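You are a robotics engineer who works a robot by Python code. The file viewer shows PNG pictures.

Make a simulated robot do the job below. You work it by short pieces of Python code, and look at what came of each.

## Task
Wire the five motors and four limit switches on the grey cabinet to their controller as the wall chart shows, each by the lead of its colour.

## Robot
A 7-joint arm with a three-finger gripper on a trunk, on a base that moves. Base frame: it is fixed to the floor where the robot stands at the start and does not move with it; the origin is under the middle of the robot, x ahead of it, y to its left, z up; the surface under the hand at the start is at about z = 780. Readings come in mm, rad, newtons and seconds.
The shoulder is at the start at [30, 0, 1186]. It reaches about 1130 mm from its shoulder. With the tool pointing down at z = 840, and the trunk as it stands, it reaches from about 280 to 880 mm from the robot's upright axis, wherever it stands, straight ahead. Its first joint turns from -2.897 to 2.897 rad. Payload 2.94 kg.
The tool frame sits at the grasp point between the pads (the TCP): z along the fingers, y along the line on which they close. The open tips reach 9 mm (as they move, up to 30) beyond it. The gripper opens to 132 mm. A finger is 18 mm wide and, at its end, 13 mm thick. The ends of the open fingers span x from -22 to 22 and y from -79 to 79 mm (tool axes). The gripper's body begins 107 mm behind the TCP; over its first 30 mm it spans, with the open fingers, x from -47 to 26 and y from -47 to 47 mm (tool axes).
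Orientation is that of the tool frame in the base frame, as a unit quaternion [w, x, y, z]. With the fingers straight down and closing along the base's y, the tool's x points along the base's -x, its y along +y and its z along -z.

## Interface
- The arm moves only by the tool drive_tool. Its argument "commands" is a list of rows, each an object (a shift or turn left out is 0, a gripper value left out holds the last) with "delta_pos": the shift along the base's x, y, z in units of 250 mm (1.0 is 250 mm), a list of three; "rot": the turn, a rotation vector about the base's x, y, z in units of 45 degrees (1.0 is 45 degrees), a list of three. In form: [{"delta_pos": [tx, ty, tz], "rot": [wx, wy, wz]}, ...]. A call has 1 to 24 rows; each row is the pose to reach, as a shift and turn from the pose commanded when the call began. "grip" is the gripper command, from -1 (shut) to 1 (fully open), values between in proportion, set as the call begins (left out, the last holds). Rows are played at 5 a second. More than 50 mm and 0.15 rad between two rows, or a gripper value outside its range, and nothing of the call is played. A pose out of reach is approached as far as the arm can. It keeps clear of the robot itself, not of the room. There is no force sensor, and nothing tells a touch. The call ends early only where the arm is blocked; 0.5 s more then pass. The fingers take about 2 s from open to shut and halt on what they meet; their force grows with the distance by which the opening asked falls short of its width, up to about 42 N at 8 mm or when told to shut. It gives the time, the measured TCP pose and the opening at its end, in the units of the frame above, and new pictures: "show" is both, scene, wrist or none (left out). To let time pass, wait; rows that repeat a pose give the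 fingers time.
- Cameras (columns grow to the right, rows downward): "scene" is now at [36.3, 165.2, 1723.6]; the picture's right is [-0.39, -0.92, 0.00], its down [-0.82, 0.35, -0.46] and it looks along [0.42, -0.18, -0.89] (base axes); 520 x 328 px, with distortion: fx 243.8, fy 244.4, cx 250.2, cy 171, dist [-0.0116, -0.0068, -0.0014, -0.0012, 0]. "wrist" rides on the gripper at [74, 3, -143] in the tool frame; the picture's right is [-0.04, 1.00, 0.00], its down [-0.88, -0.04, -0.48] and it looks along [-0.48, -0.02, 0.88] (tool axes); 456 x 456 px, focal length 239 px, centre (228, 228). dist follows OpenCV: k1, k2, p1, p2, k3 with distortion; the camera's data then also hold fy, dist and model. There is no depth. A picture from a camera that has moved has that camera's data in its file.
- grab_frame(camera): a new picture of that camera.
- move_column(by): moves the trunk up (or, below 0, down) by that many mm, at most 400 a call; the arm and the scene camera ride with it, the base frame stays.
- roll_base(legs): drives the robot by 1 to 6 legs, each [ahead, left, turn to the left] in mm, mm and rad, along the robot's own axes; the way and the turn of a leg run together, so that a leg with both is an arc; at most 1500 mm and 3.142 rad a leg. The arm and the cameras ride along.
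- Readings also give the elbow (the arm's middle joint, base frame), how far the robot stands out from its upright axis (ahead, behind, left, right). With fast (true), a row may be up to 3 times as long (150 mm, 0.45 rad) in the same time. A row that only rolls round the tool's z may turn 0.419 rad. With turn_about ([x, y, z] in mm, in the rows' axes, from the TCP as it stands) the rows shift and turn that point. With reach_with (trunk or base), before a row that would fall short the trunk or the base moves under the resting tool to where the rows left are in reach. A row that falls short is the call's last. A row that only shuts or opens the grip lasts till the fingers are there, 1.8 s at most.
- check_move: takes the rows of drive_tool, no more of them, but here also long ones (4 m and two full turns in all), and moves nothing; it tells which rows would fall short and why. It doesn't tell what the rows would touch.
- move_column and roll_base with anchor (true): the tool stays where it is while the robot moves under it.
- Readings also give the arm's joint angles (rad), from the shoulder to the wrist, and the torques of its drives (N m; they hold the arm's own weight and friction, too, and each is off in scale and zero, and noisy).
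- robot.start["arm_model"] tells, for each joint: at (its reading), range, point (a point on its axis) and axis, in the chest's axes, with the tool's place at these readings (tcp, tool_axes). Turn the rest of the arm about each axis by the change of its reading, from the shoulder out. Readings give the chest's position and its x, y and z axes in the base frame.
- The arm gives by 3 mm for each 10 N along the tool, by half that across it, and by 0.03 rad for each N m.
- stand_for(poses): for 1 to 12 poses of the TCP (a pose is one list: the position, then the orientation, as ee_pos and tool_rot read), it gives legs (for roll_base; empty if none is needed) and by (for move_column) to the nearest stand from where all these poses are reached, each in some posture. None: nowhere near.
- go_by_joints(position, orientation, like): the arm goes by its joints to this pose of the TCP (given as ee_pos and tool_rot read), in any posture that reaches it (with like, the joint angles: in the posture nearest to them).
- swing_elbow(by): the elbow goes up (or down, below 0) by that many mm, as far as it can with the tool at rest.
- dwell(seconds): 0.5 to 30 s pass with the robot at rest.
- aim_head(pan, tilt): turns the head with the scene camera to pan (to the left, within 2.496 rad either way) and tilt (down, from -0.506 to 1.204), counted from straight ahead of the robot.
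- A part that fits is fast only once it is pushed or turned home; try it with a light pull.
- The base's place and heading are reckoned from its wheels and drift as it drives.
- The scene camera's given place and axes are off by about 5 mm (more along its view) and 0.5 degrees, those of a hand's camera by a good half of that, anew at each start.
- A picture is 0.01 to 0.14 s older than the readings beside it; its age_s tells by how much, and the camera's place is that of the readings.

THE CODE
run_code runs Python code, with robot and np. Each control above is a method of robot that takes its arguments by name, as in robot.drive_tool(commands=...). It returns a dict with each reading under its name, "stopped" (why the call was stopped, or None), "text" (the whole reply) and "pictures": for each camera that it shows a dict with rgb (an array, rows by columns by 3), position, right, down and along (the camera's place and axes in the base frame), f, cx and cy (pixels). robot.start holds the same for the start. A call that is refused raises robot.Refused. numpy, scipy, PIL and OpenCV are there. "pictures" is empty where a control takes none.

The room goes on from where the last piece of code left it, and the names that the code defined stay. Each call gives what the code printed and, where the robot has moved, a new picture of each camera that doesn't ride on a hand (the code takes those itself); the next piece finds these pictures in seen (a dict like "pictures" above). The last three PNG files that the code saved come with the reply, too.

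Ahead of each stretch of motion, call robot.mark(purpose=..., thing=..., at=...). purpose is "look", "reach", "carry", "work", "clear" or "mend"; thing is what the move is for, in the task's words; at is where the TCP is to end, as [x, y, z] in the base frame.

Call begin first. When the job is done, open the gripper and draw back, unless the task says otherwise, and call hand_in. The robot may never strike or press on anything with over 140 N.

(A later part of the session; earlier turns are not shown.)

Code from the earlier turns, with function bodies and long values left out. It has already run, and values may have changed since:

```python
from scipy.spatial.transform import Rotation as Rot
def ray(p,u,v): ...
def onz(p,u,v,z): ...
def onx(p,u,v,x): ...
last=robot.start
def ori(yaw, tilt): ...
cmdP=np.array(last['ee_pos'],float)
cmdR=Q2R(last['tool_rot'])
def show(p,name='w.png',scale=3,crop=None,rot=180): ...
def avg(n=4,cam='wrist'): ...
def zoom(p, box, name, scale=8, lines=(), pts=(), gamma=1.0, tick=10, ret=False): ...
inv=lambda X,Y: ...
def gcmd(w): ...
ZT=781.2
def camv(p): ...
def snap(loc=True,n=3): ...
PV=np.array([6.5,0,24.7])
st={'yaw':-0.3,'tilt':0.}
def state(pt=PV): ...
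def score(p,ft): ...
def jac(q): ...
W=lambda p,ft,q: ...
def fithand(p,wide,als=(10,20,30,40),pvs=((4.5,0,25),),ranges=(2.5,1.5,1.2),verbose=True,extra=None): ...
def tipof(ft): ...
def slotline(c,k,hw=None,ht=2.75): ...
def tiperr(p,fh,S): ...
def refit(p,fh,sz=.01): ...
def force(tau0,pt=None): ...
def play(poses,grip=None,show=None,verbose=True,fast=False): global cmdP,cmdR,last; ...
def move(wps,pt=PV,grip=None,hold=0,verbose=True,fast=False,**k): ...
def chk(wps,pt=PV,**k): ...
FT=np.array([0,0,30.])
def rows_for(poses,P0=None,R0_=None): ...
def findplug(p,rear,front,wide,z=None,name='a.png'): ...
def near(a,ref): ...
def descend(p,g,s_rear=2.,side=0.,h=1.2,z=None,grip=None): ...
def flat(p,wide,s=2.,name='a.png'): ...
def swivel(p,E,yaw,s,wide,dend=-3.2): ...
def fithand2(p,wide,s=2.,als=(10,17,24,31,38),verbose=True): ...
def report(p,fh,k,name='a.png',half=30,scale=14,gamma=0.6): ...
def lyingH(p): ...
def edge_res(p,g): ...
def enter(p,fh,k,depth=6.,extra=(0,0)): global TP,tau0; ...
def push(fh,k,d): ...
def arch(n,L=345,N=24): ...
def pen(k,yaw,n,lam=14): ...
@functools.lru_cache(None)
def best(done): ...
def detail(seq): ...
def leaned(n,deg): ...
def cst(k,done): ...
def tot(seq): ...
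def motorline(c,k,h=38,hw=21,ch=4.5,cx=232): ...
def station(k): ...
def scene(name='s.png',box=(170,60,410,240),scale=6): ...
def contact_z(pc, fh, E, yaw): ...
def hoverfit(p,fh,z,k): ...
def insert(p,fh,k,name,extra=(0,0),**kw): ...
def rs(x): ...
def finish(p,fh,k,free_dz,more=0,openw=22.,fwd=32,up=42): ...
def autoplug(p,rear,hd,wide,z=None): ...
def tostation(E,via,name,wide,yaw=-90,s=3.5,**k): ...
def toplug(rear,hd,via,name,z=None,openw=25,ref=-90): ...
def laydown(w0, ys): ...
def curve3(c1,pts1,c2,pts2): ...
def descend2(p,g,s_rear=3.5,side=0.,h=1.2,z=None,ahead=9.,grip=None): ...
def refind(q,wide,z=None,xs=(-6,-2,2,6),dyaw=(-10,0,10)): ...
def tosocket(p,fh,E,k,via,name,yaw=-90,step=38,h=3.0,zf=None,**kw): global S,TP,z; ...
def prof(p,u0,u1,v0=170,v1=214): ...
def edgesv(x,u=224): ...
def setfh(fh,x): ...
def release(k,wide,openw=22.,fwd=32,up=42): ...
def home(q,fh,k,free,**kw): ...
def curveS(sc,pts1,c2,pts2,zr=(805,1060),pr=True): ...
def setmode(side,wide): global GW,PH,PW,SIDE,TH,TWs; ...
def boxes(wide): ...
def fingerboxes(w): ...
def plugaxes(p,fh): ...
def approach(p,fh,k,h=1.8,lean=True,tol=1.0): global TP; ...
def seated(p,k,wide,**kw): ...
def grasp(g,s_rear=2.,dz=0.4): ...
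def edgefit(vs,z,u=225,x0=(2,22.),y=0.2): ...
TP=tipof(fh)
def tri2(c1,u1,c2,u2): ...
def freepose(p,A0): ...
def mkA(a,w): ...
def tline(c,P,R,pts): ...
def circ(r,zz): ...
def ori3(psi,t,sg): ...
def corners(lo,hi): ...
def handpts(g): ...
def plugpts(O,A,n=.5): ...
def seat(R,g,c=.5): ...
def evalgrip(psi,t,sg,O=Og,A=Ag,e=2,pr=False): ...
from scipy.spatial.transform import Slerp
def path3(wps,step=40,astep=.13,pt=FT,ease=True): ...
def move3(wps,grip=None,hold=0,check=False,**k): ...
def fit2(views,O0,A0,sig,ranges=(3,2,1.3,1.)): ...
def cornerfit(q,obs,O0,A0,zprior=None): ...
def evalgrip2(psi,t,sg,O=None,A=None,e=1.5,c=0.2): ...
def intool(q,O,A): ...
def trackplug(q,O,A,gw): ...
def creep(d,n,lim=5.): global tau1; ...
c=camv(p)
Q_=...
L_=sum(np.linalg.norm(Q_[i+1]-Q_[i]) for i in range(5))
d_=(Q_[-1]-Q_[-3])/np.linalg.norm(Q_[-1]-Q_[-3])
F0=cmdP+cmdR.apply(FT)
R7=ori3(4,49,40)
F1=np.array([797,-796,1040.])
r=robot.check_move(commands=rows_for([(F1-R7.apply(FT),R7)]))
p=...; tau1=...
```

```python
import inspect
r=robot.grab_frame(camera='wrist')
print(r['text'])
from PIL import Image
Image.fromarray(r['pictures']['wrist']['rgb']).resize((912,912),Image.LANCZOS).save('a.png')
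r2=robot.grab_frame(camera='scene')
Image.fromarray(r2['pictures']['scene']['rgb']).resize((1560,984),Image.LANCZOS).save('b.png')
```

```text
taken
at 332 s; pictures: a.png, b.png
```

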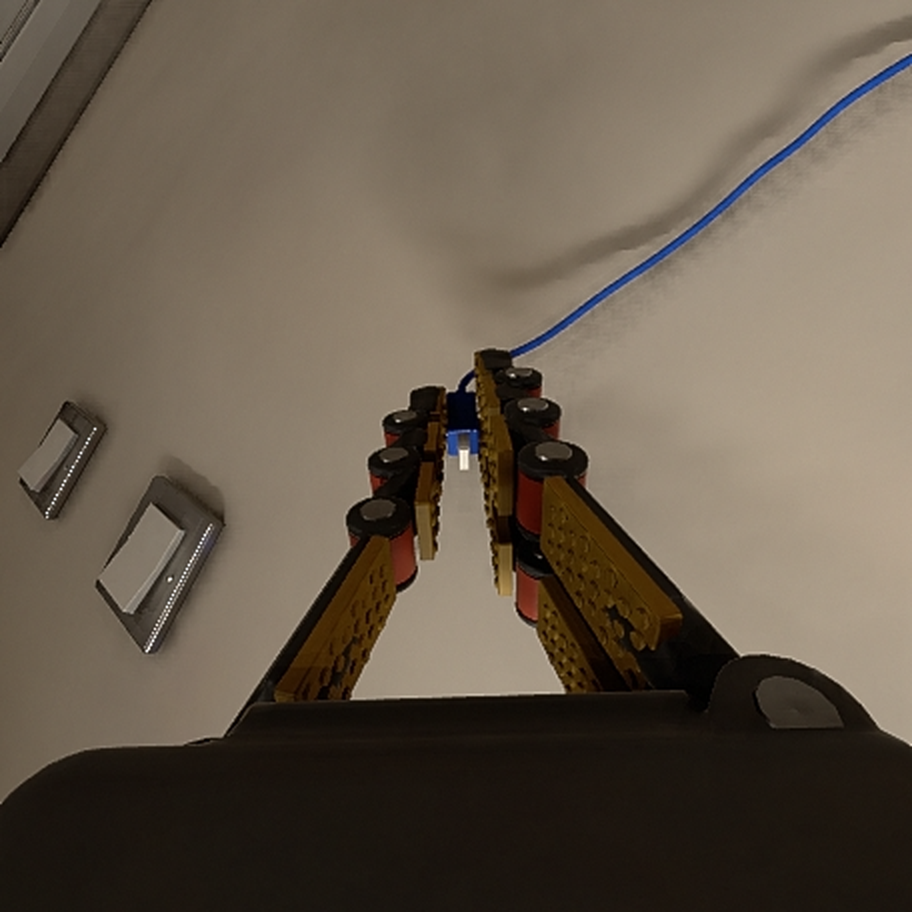

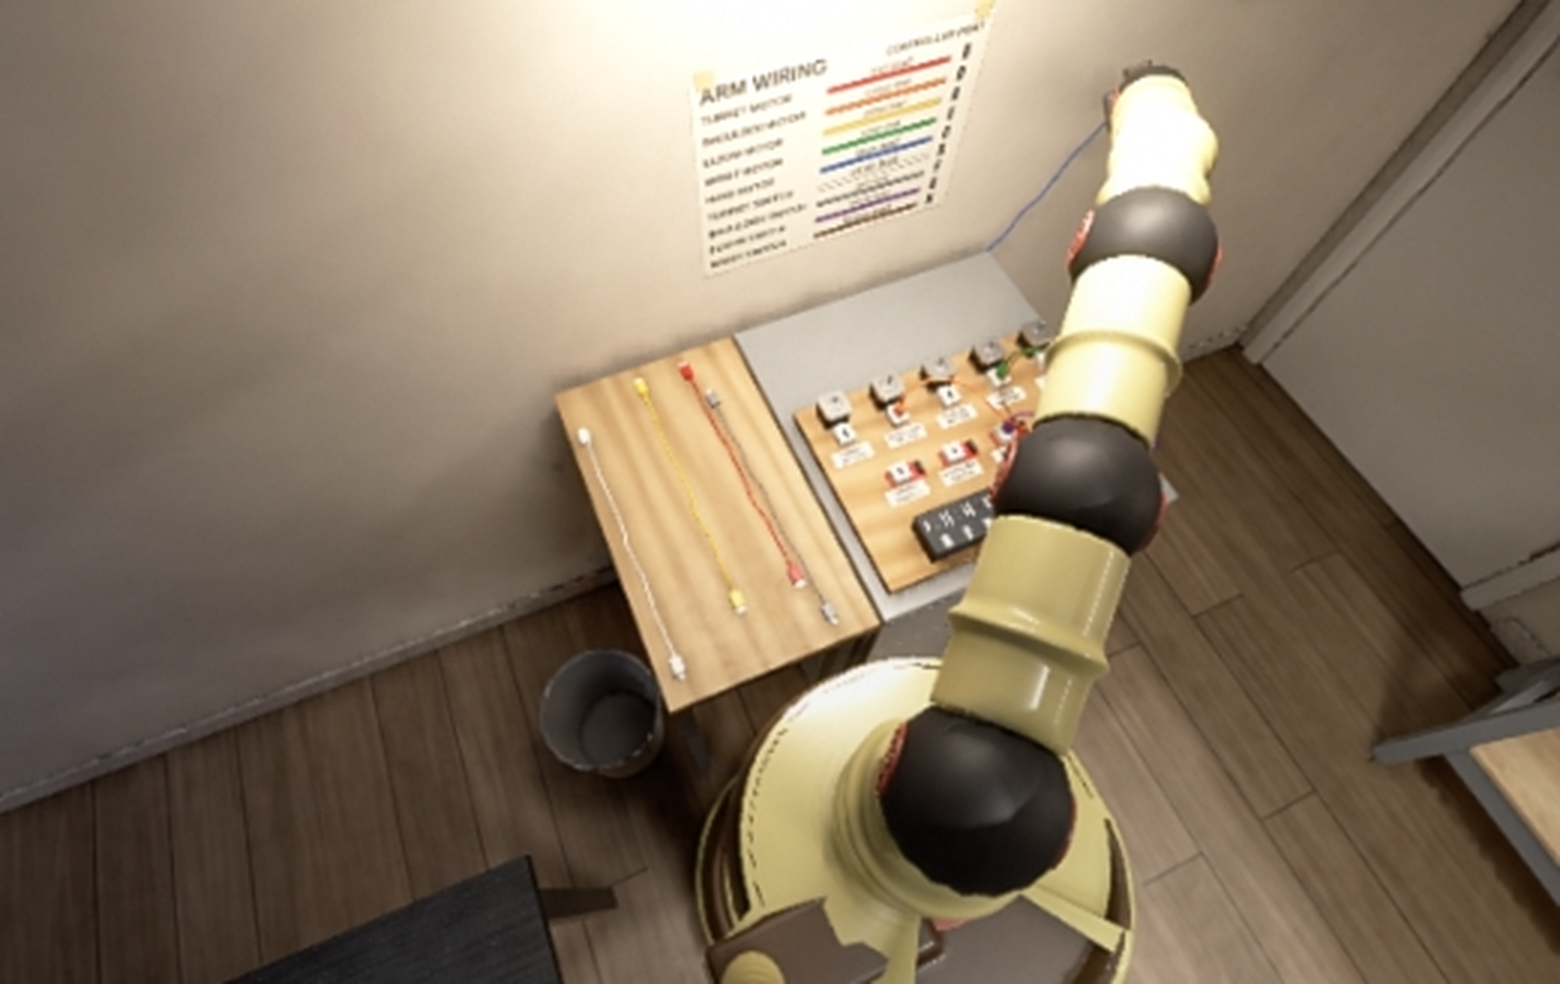

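```python
sc=avg(6,'scene');zoom(sc,(300,20,390,110),'a.png',11)
print('TP',TP,'PV',PV, 'FT' in globals() and FT)
print(cmdP,cmdR.as_quat(),last['ee_pos'],last['joint angles'])
print(last['text'])
```

```text
TP [11.96 -0.33 50.05] PV [ 6.5  0.  24.7] [ 0.  0. 30.]
[ 779.66 -776.72 1055.08] [ 0.11  0.86 -0.32  0.38] [777.7, -776.7, 1056.0] [0.798, 1.257, 0.0, 0.679, -0.218, 0.159, -0.344]
time: 332.2
ee_pos: [777.7, -776.7, 1056.0]
tool_rot: [0.378, 0.112, 0.86, -0.325]
grip_width: 12.1
joint angles: [0.798, 1.257, 0.0, 0.679, -0.218, 0.159, -0.344]
joint torques: [-1.08, -47.42, -29.8, -14.6, -0.07, -2.14, 0.0]
elbow: [335.9, -314.4, 1306.7]
joints allow a turn about the tool's z of: [3.316, -2.618]
trunk travel left (down, up): [-271.0, 269.0]
robot x, y, heading: [3.5, -3.6, 0.001]
stands out: [817.0, 270.0, 270.0, 810.0]
chest position: [5.9, -5.6, 1207.3]
chest axes: [[1.0, 0.0, -0.0056], [0.0, 1.0, 0.0044], [0.0056, -0.0044, 1.0]]
head pan, tilt: [-0.401, 1.091]
at 332 s; pictures: a.png
```

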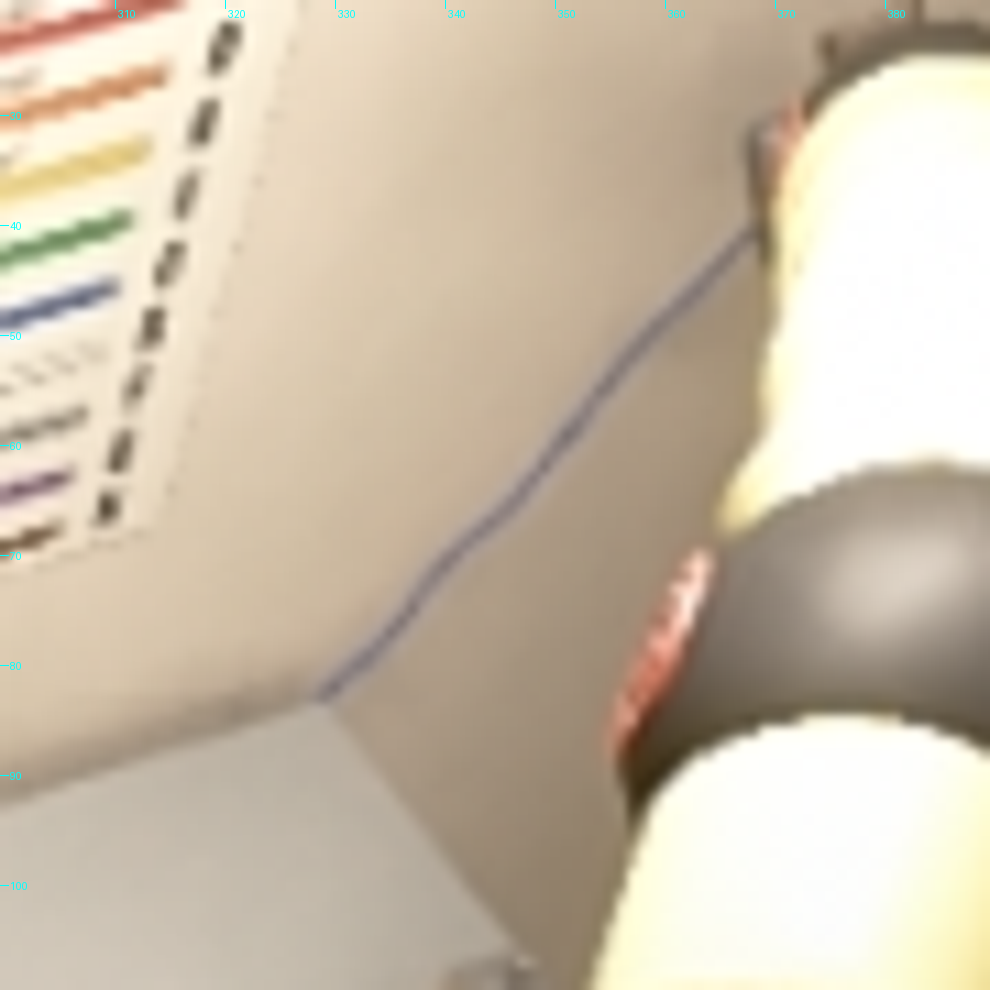

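```python
print(robot.check_move(commands=rows_for([(cmdP+np.array([0,-14,56.]),cmdR)]))['text'])
robot.mark(purpose='mend',thing='blue lead',at=(cmdP+[0,-10,40]).tolist())
print('force now vs tau1',force(tau1))
ok=creep(np.array([0,-2.,7.]),4,lim=7.)
p=snap(False,2);Image.fromarray(p['rgb']).resize((912,912),Image.LANCZOS).save('a.png')
sc=avg(4,'scene');zoom(sc,(300,20,390,110),'b.png',11)
```

```text
every row is in reach
force now vs tau1 [-1.8   2.23  0.48]
0 [-1.8  2.6  0.5] [-1.4 -1.1  1.9] 12.1
1 [-0.8  1.7 -0.2] [-2.8  0.1  1.7] 12.1
2 [ 0.4  0.6 -0.8] [-2.3 -0.4  0.8] 12.1
3 [-1.1  1.5 -1.4] [-2.  -0.2  0.8] 12.1
at 335 s; pictures: scene, a.png, b.png
```

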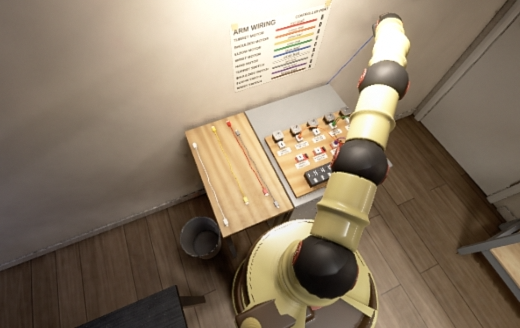

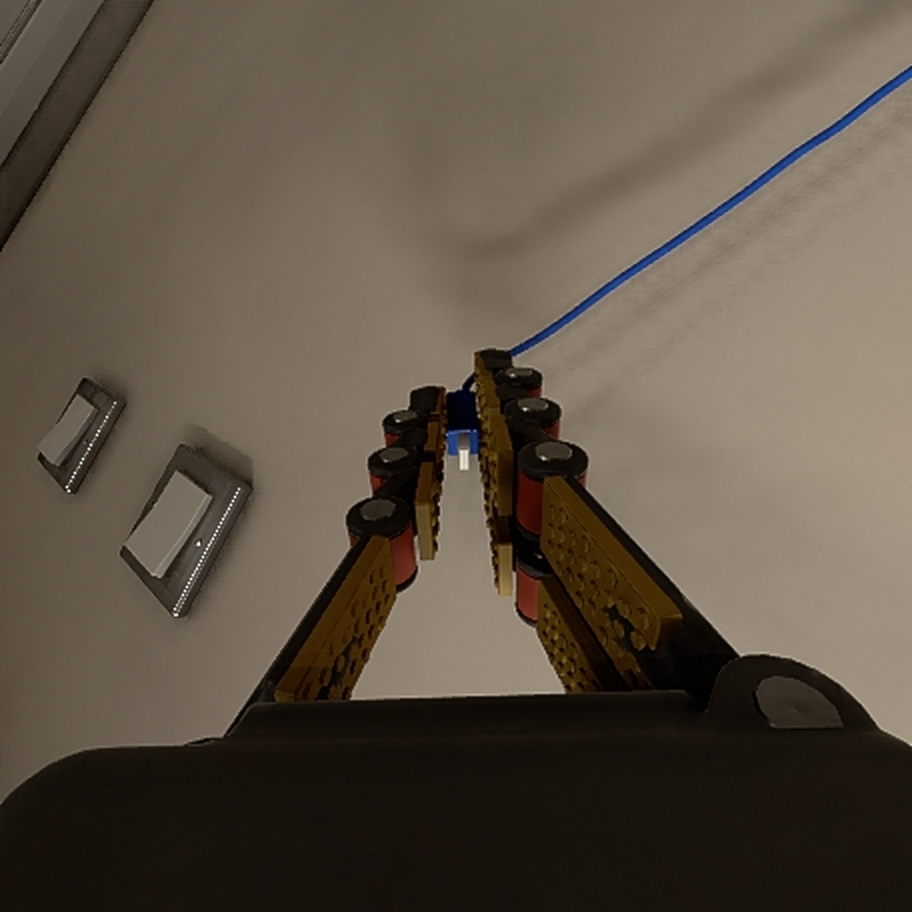

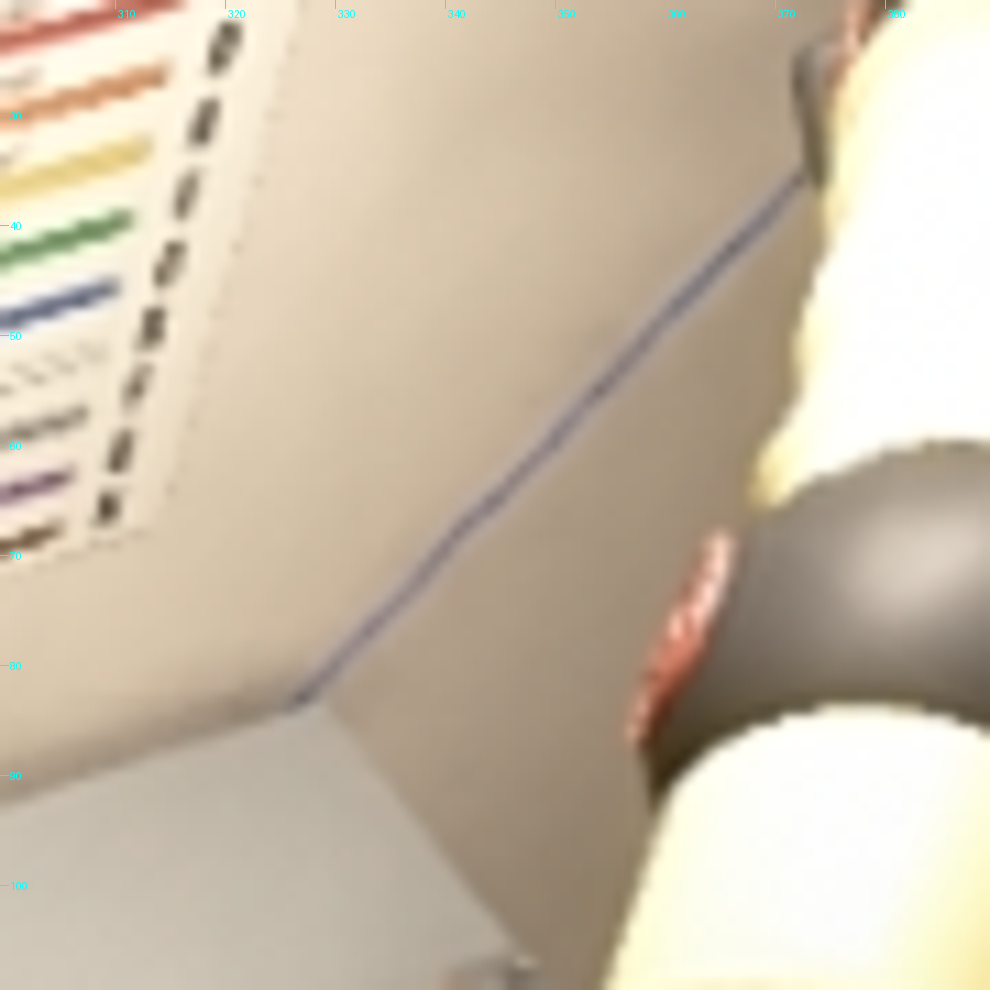

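```python
print(robot.check_move(commands=rows_for([(cmdP+np.array([10,-16,16.]),cmdR)]))['text'])
ok=creep(np.array([2.5,-3.5,3.]),4,lim=6.)
p=snap(False,2);Image.fromarray(p['rgb']).resize((912,912),Image.LANCZOS).save('a.png')
sc=avg(4,'scene');zoom(sc,(300,20,390,110),'b.png',11)
```

```text
every row is in reach
0 [ 0.8  1.8 -2.8] [-2.2  1.   0.9] 12.1
1 [-0.6  4.4 -4.2] [-1.8  1.1 -0.8] 12.1
force
at 339 s; pictures: scene, a.png, b.png
```

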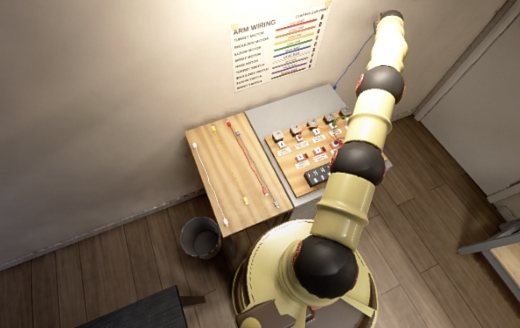

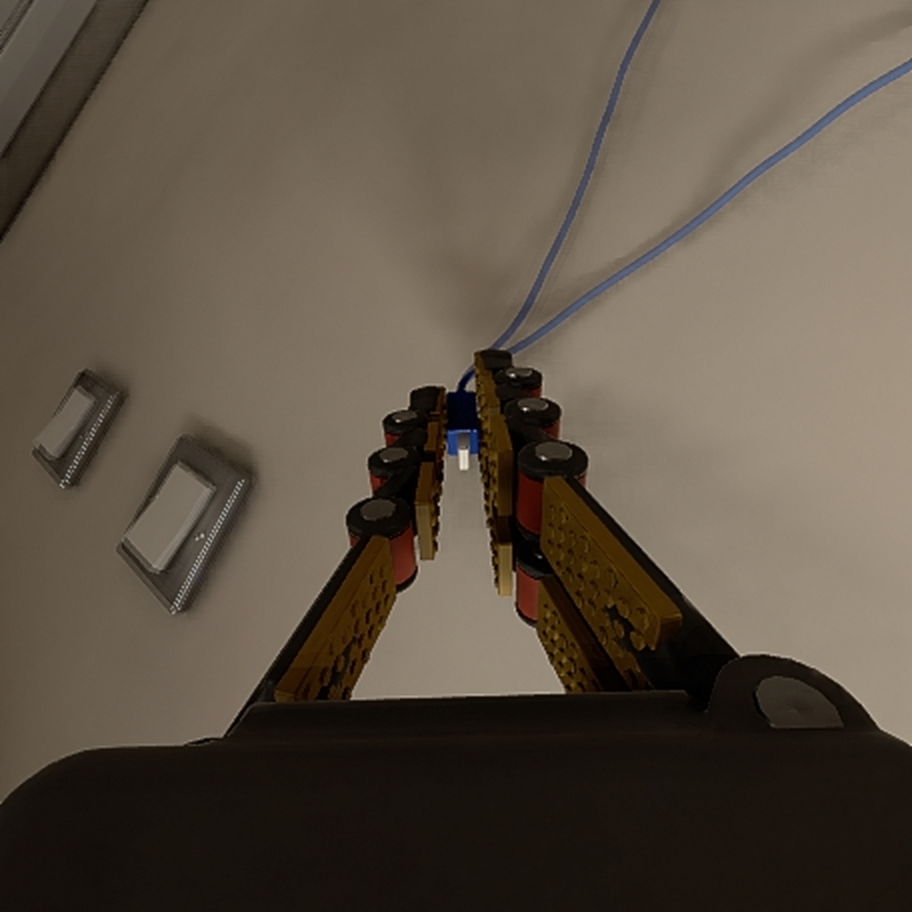

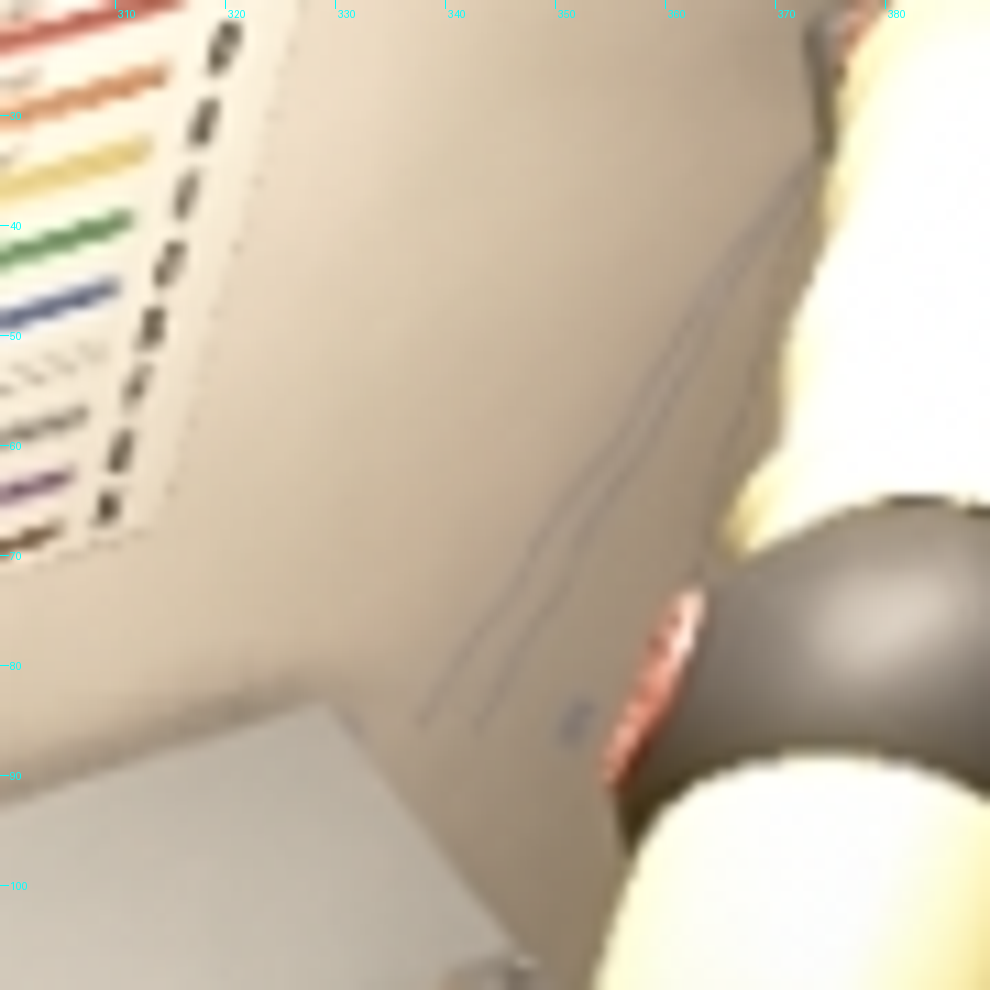

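```python
robot.mark(purpose='mend',thing='blue lead',at=[700,-700,1215])
wps=[(np.array([770,-800,1135.]),ori3(4,47,40)),(np.array([715,-730,1205.]),ori3(2,38,40))]
r=move3(wps,check=True,step=24)
ims=[]
for i in range(6):
    f=robot.grab_frame(camera='scene');ims.append(zoom(f['pictures']['scene'],(290,0,400,130),None,4,ret=True))
W=Image.new('RGB',(ims[0].width*3,ims[0].height*2))
for i,im in enumerate(ims): W.paste(im,((i%3)*im.width,(i//3)*im.height))
W.save('b.png')
p=snap(False,1);Image.fromarray(p['rgb']).resize((912,912),Image.LANCZOS).save('a.png')
```

```text
every row is in reach
t 342.2 pos [699.5, -711.2, 1224.5] err [-1.35 -0.48  1.39] rot [ 0.06 -0.1   0.03] grip 12.1 q [0.784, 0.785, 0.047, 1.065, -0.365, 0.344, -0.283] trunk -271.0
at 345 s; pictures: scene, b.png, a.png
```

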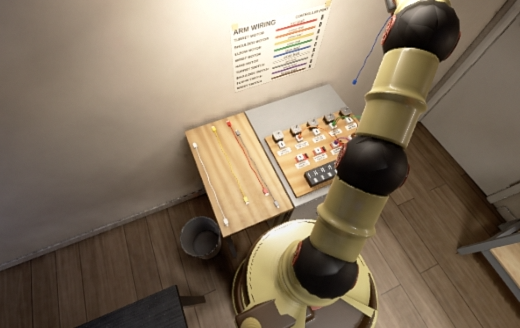

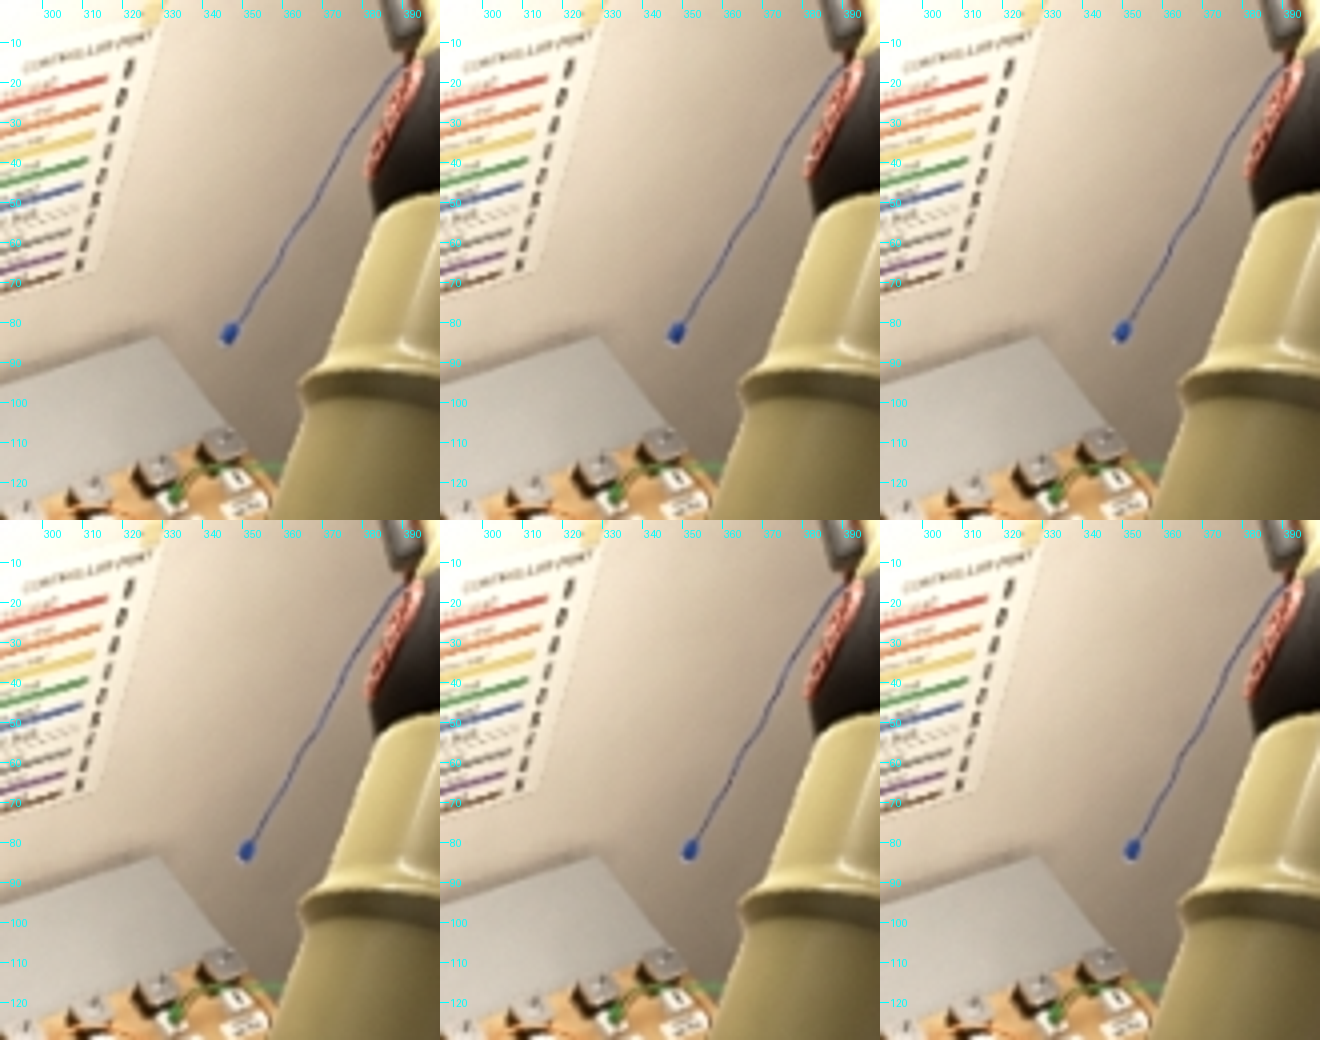

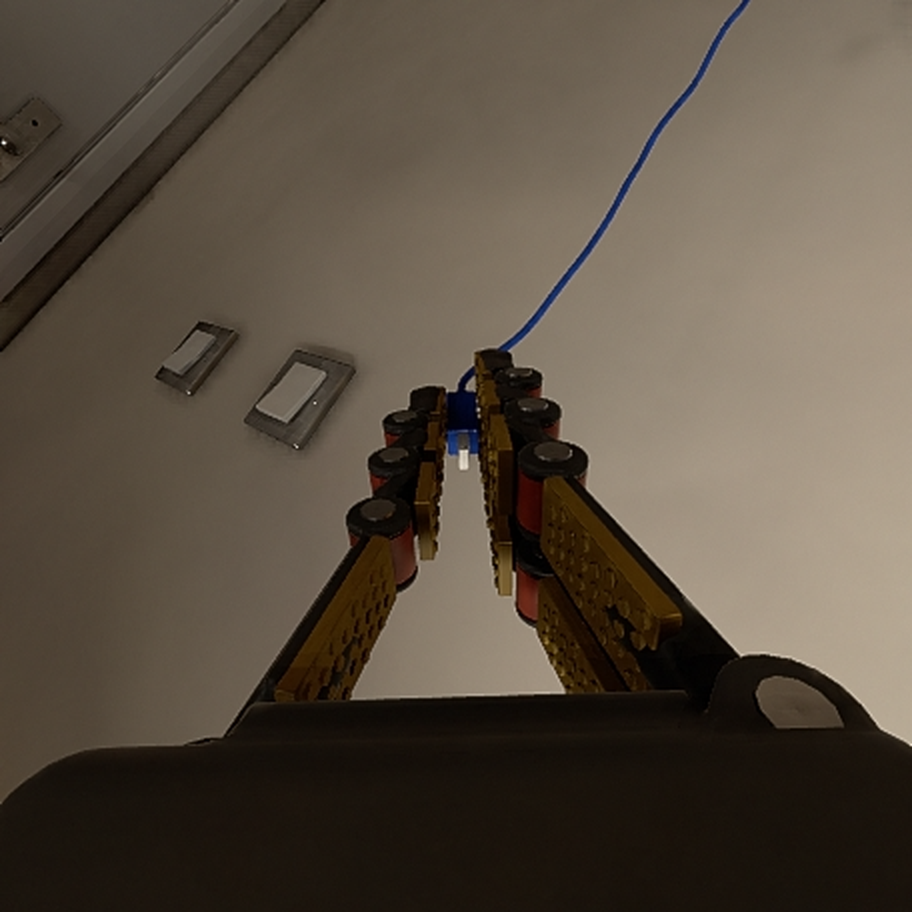

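```python
robot.mark(purpose='mend',thing='blue lead',at=[670,-530,1215])
r=move3([(np.array([675,-535,1195.]),ori3(0,18,36))],check=True,step=19,astep=.05)
import time
def bluespot(f,box):
    a=f['rgb'].astype(float)[box[1]:box[3],box[0]:box[2]];m=a[...,2]-.5*(a[...,0]+a[...,1])
    import cv2
    m2=cv2.GaussianBlur(m,(0,0),1.3);v,u=np.unravel_index(m2.argmax(),m2.shape);w=np.clip(m2-m2.max()*.6,0,None)
    vv,uu=np.mgrid[:w.shape[0],:w.shape[1]];w*=(np.hypot(vv-v,uu-u)<4)
    return (w*uu).sum()/w.sum()+box[0],(w*vv).sum()/w.sum()+box[1]
for i in range(10):
    g_=robot.grab_frame(camera='scene');f=g_['pictures']['scene'];u,v=bluespot(f,(300,70,370,125));print(g_.get('time'),round(u,1),round(v,1),np.round(onz(f,u,v,1195-357)));time.sleep(.1)
zoom(f,(270,0,400,150),'b.png',7)
p=snap(False,1);Image.fromarray(p['rgb']).resize((912,912),Image.LANCZOS).save('a.png')
```

```text
every row is in reach
t 349.0 pos [666.3, -516.8, 1219.9] err [-1.2   0.57  1.82] rot [ 0.36 -0.13  0.14] grip 12.1 q [0.569, 0.49, 0.14, 1.356, -0.63, 0.651, -0.054] trunk -271.0
None 336.8 94.8 [ 690. -586.  838.]
None 334.3 96.8 [ 683. -567.  838.]
None 332.8 97.9 [ 680. -556.  838.]
None 331.7 98.9 [ 676. -548.  838.]
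None 330.8 99.6 [ 674. -541.  838.]
None 330.1 100.1 [ 673. -536.  838.]
None 329.6 100.4 [ 672. -533.  838.]
None 329.1 100.8 [ 671. -529.  838.]
None 328.9 101.0 [ 670. -528.  838.]
None 328.9 101.0 [ 670. -528.  838.]
at 353 s; pictures: scene, b.png, a.png
```

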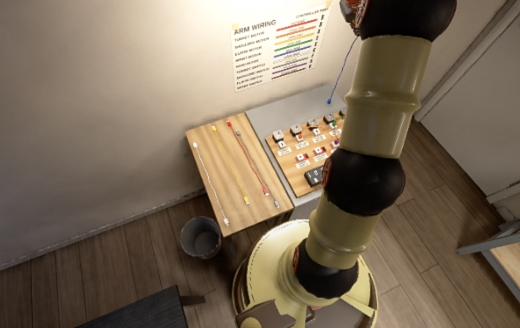

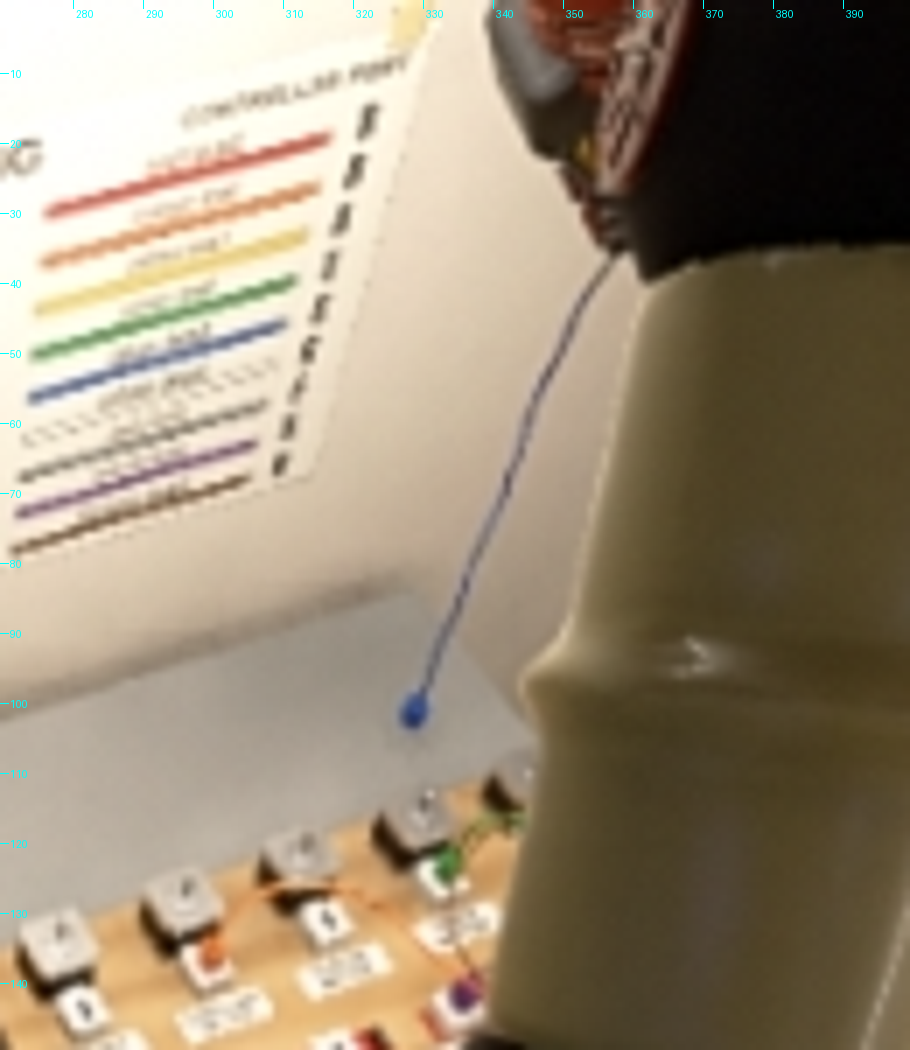

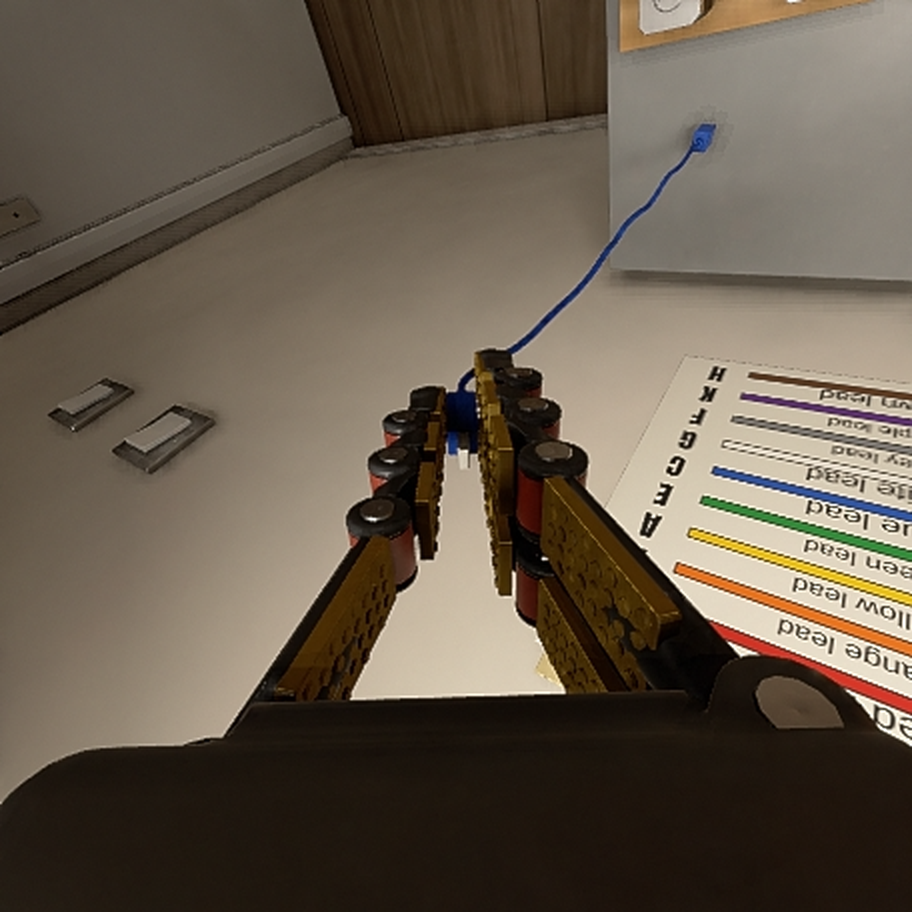

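```python
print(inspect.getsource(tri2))
ims=[]
for i in range(3):
    f=robot.grab_frame(camera='scene')['pictures']['scene'];p=snap(False,1)
    u,v=bluespot(f,(300,70,370,125));u2,v2=bluespot(p,(325,45,380,85))
    o1,r1=np.array(f['position']),ray(f,u,v);o2,r2=np.array(p['position']),ray(p,u2,v2)
    t=np.linalg.lstsq(np.c_[r1,-r2],o2-o1,rcond=None)[0];print(np.round(o1+r1*t[0]),np.round(o2+r2*t[1]),u2,v2)
    ims.append(zoom(p,(u2-18,v2-18,u2+18,v2+18),None,12,ret=True,gamma=.7))
    time.sleep(.3)
W_=Image.new('RGB',(ims[0].width*3+10,ims[0].height+10))
for i,im in enumerate(ims): W_.paste(im,(i*ims[0].width,0))
W_.save('a.png')
print(type(W))
zoom(p,(200,165,265,245),'b.png',12,gamma=.6)
```

```text
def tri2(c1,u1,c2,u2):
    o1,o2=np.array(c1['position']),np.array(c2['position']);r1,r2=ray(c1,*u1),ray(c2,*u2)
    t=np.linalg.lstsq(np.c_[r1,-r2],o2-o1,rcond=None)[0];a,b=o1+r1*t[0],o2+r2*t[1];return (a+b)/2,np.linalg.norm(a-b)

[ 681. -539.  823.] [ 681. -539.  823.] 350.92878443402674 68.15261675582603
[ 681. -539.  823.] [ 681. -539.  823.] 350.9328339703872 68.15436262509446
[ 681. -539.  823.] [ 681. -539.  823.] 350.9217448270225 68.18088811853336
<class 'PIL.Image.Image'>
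at 353 s; pictures: a.png, b.png
```

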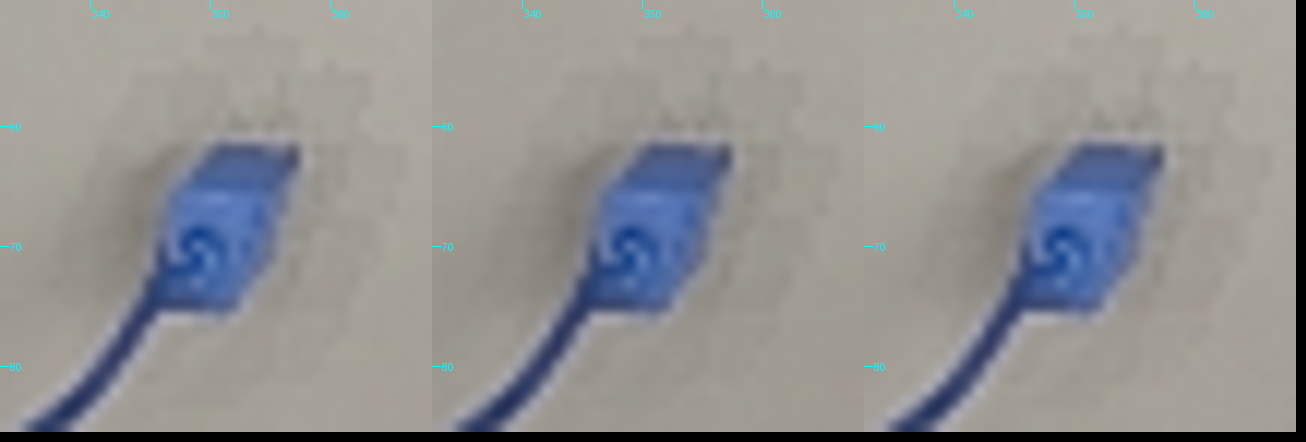

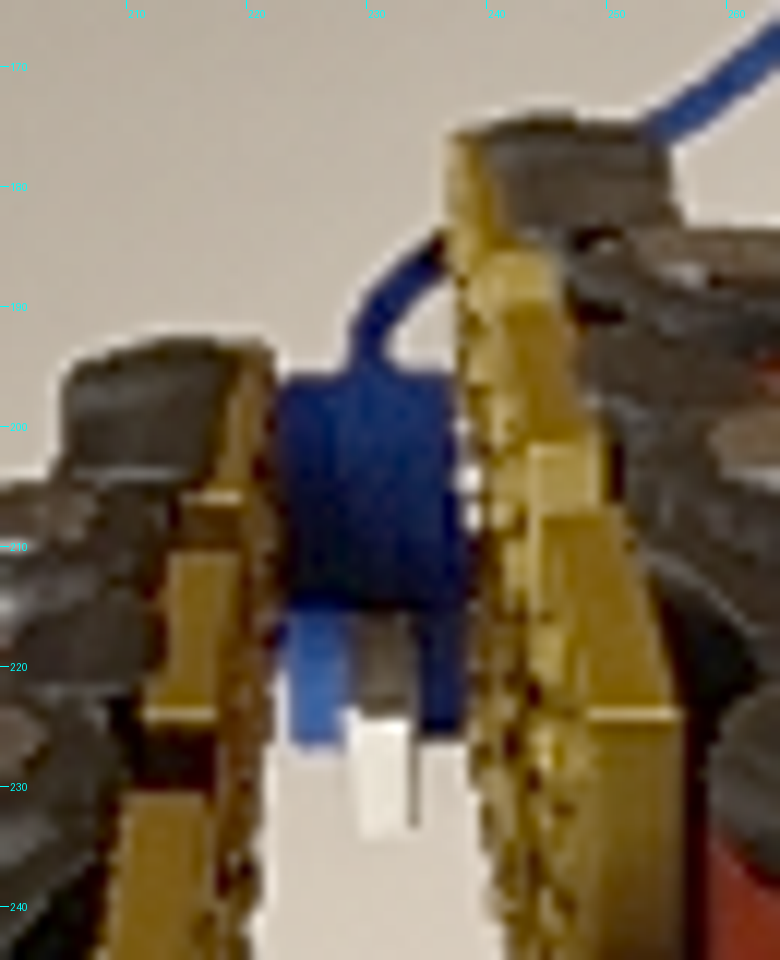

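```python
import linecache,re
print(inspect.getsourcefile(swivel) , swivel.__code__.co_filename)
found=[]
for k_,v_ in list(linecache.cache.items()):
    try: lines=v_[2]
    except Exception: continue
    if 'site-packages' in k_ or 'lib/python' in k_: continue
    for i,l in enumerate(lines):
        if re.match(r'\s*def W\(|.*\bW\s*=\s*lambda',l): found.append((k_,''.join(lines[i:i+4])))
for x_ in found: print(x_[0]);print(x_[1])
```

```text
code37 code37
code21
at 353 s; pictures: none, as the robot has not moved
```

```python
W=lambda p,ft,q:p['Pv']+p['Rv'].apply(ft['O']+ft['A']@np.array(q))
robot.mark(purpose='mend',thing='blue lead',at=[716,-180,822])
wps=[(np.array([676,-527,1168.]),ori3(0,17,36)),(np.array([680,-480,1118.]),ori3(0,14,38)),(np.array([695,-355,985.]),ori3(0,7,43)),(np.array([712,-243,865.]),ori3(0,2,48)),(np.array([718,-205,806.]),ori3(0,0,50))]
r=move3(wps,check=True,step=26,astep=.08)
p=snap(False,2);show(p,'a.png',2)
sc=scene('b.png',(230,60,370,160),8)
```

```text
every row is in reach
t 358.5 pos [716.4, -183.4, 823.7] err [-1.6  -1.38 -1.58] rot [-0.05 -0.01  0.26] grip 12.1 q [-0.033, 0.99, 0.438, 1.122, -1.117, 1.021, 0.866] trunk -271.0
at 360 s; pictures: scene, a.png, b.png
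```

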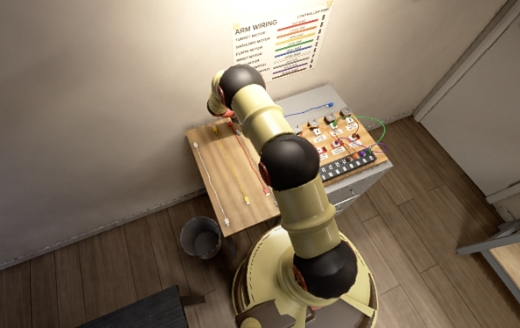

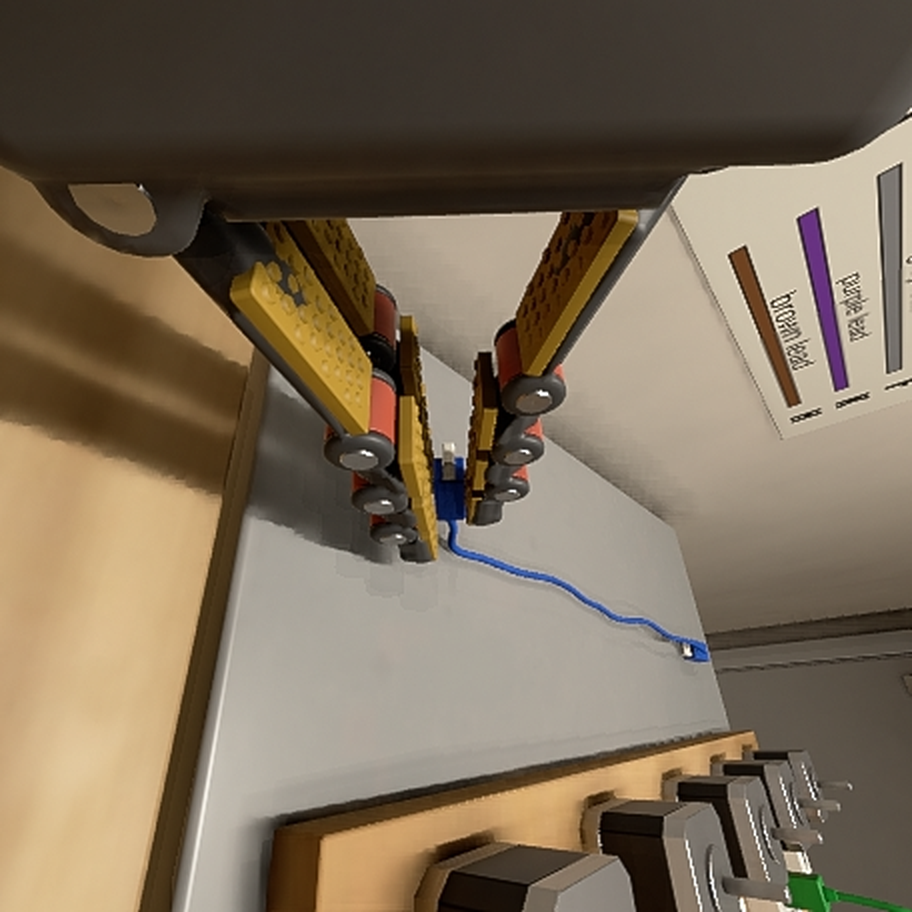

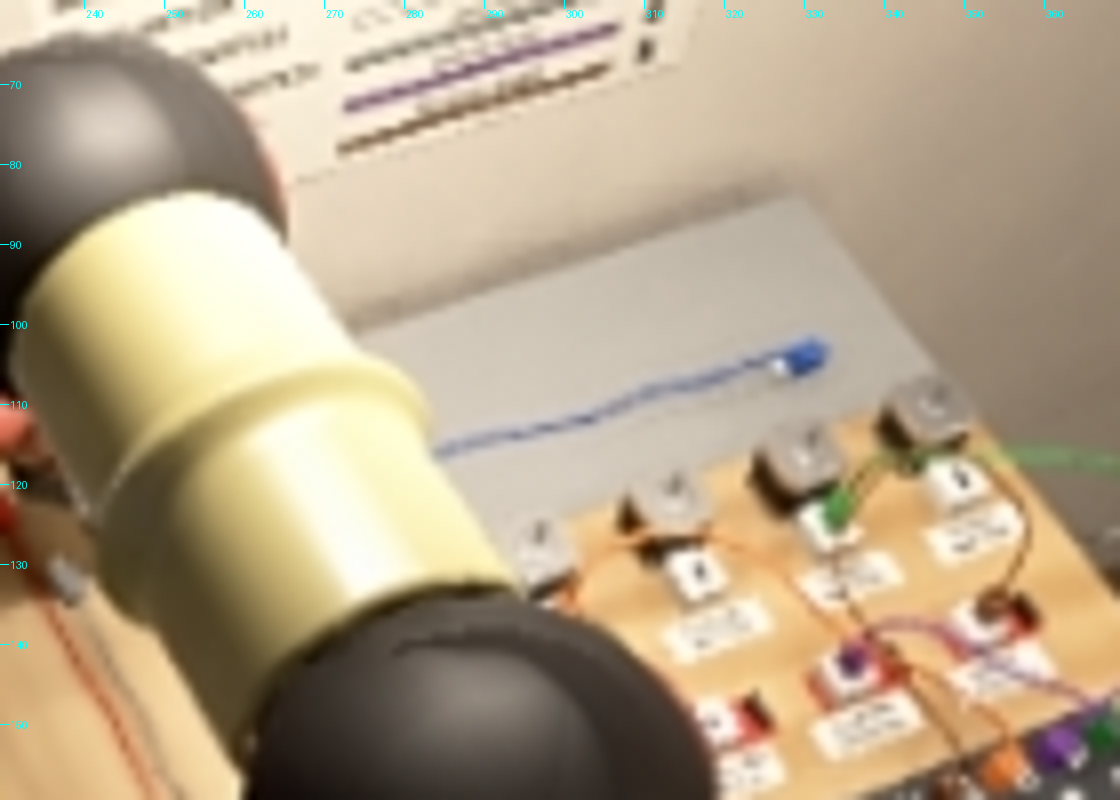

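```python
p=snap(False,5)
zoom(p,(92,115,132,145),'a.png',24,gamma=.8)
Image.open('a.png').rotate(180).save('a.png')
sc=avg(8,'scene');zoom(sc,(316,94,340,114),'b.png',36)
for uv in [(329.7,104),(326.8,105.2),(332.5,103),(300,112.5),(284,116)]: print(uv,np.round(onz(sc,*uv,787)))
```

```text
(329.7, 104) [ 688. -558.  787.]
(326.8, 105.2) [ 687. -540.  787.]
(332.5, 103) [ 688. -575.  787.]
(300, 112.5) [ 698. -389.  787.]
(284, 116) [ 709. -305.  787.]
at 360 s; pictures: a.png, b.png
```

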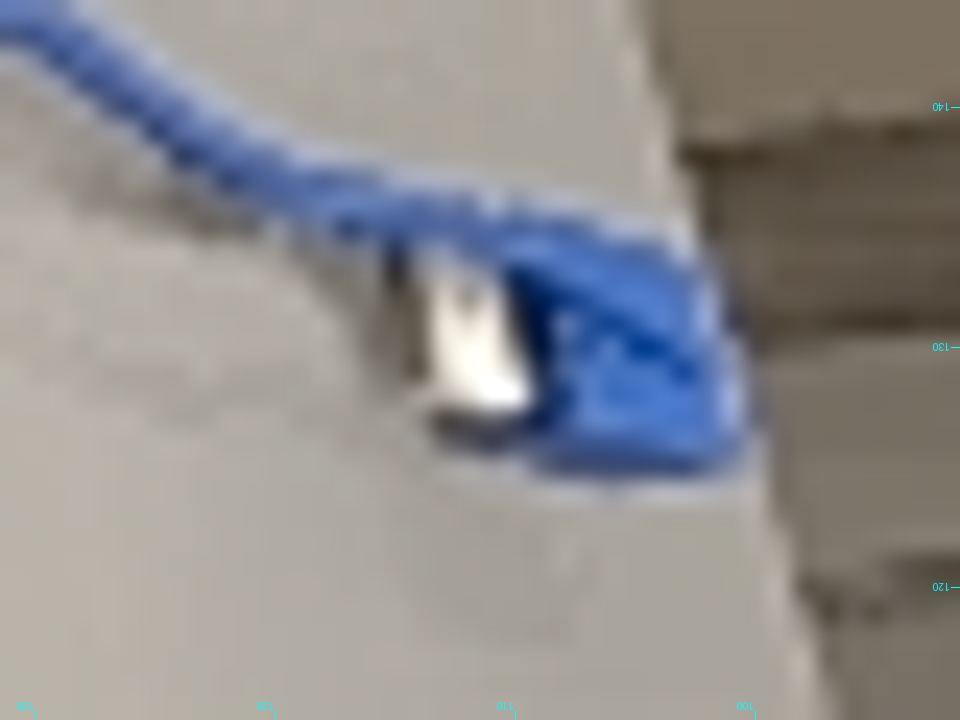

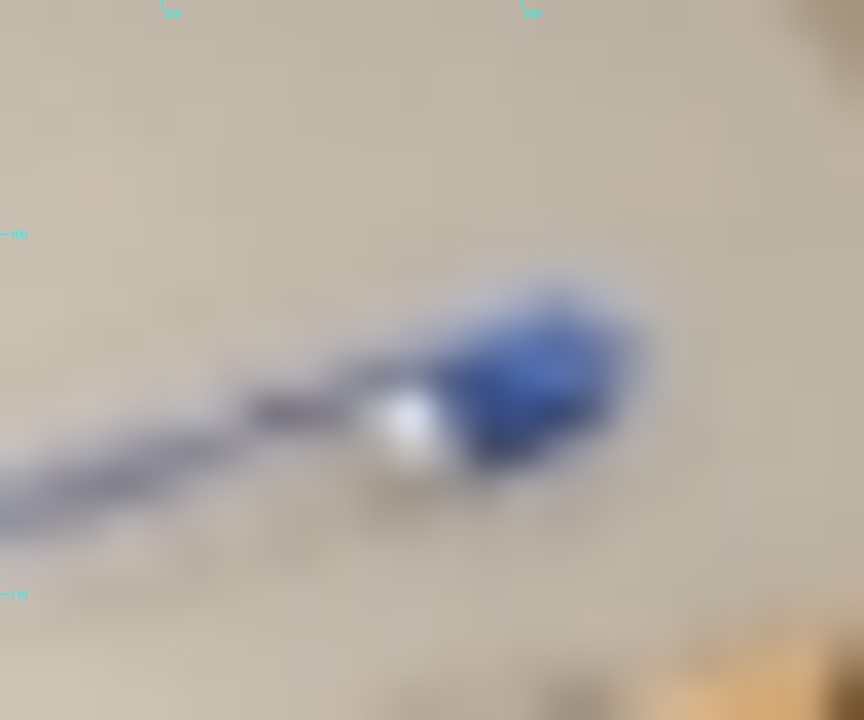

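```python
robot.mark(purpose='clear',thing='blue lead',at=[718,-190,858])
setmode(False,True)
play([(cmdP+[0,0,-1.5],cmdR)]*3,grip=gcmd(25),verbose=False)
Rm=Slerp([0,1],Rot.concatenate([ori3(0,0,50),ori(-90,0)]))
r=move3([(np.array([718,-183,822.]),ori3(0,0,47)),(np.array([718,-178,840.]),Rm(.35)),(np.array([719,-192,ZT+46]),ori(-90,0))],check=True,step=14,astep=.13)
st['yaw'],st['tilt']=-90,0
p=snap();show(p)
```

```text
every row is in reach
t 364.6 pos [717.1, -192.3, 857.5] err [-1.9 -0.3  0.3] rot [-0.32 -0.   -0.16] grip 25.3 q [0.272, 0.815, 0.414, 1.134, -0.007, 0.771, 1.304] trunk -271.0
located n 2 med px 0.12 P [ 717.66 -192.87  858.2 ] vs read [ 0.01 -0.11  0.36] [-0.01  0.02  0.01] sd [0.95 1.17 0.95] vs cmd [-1.34 -0.87  1.  ] [-0.28  0.02 -0.17]
at 365 s; pictures: scene, w.png
```

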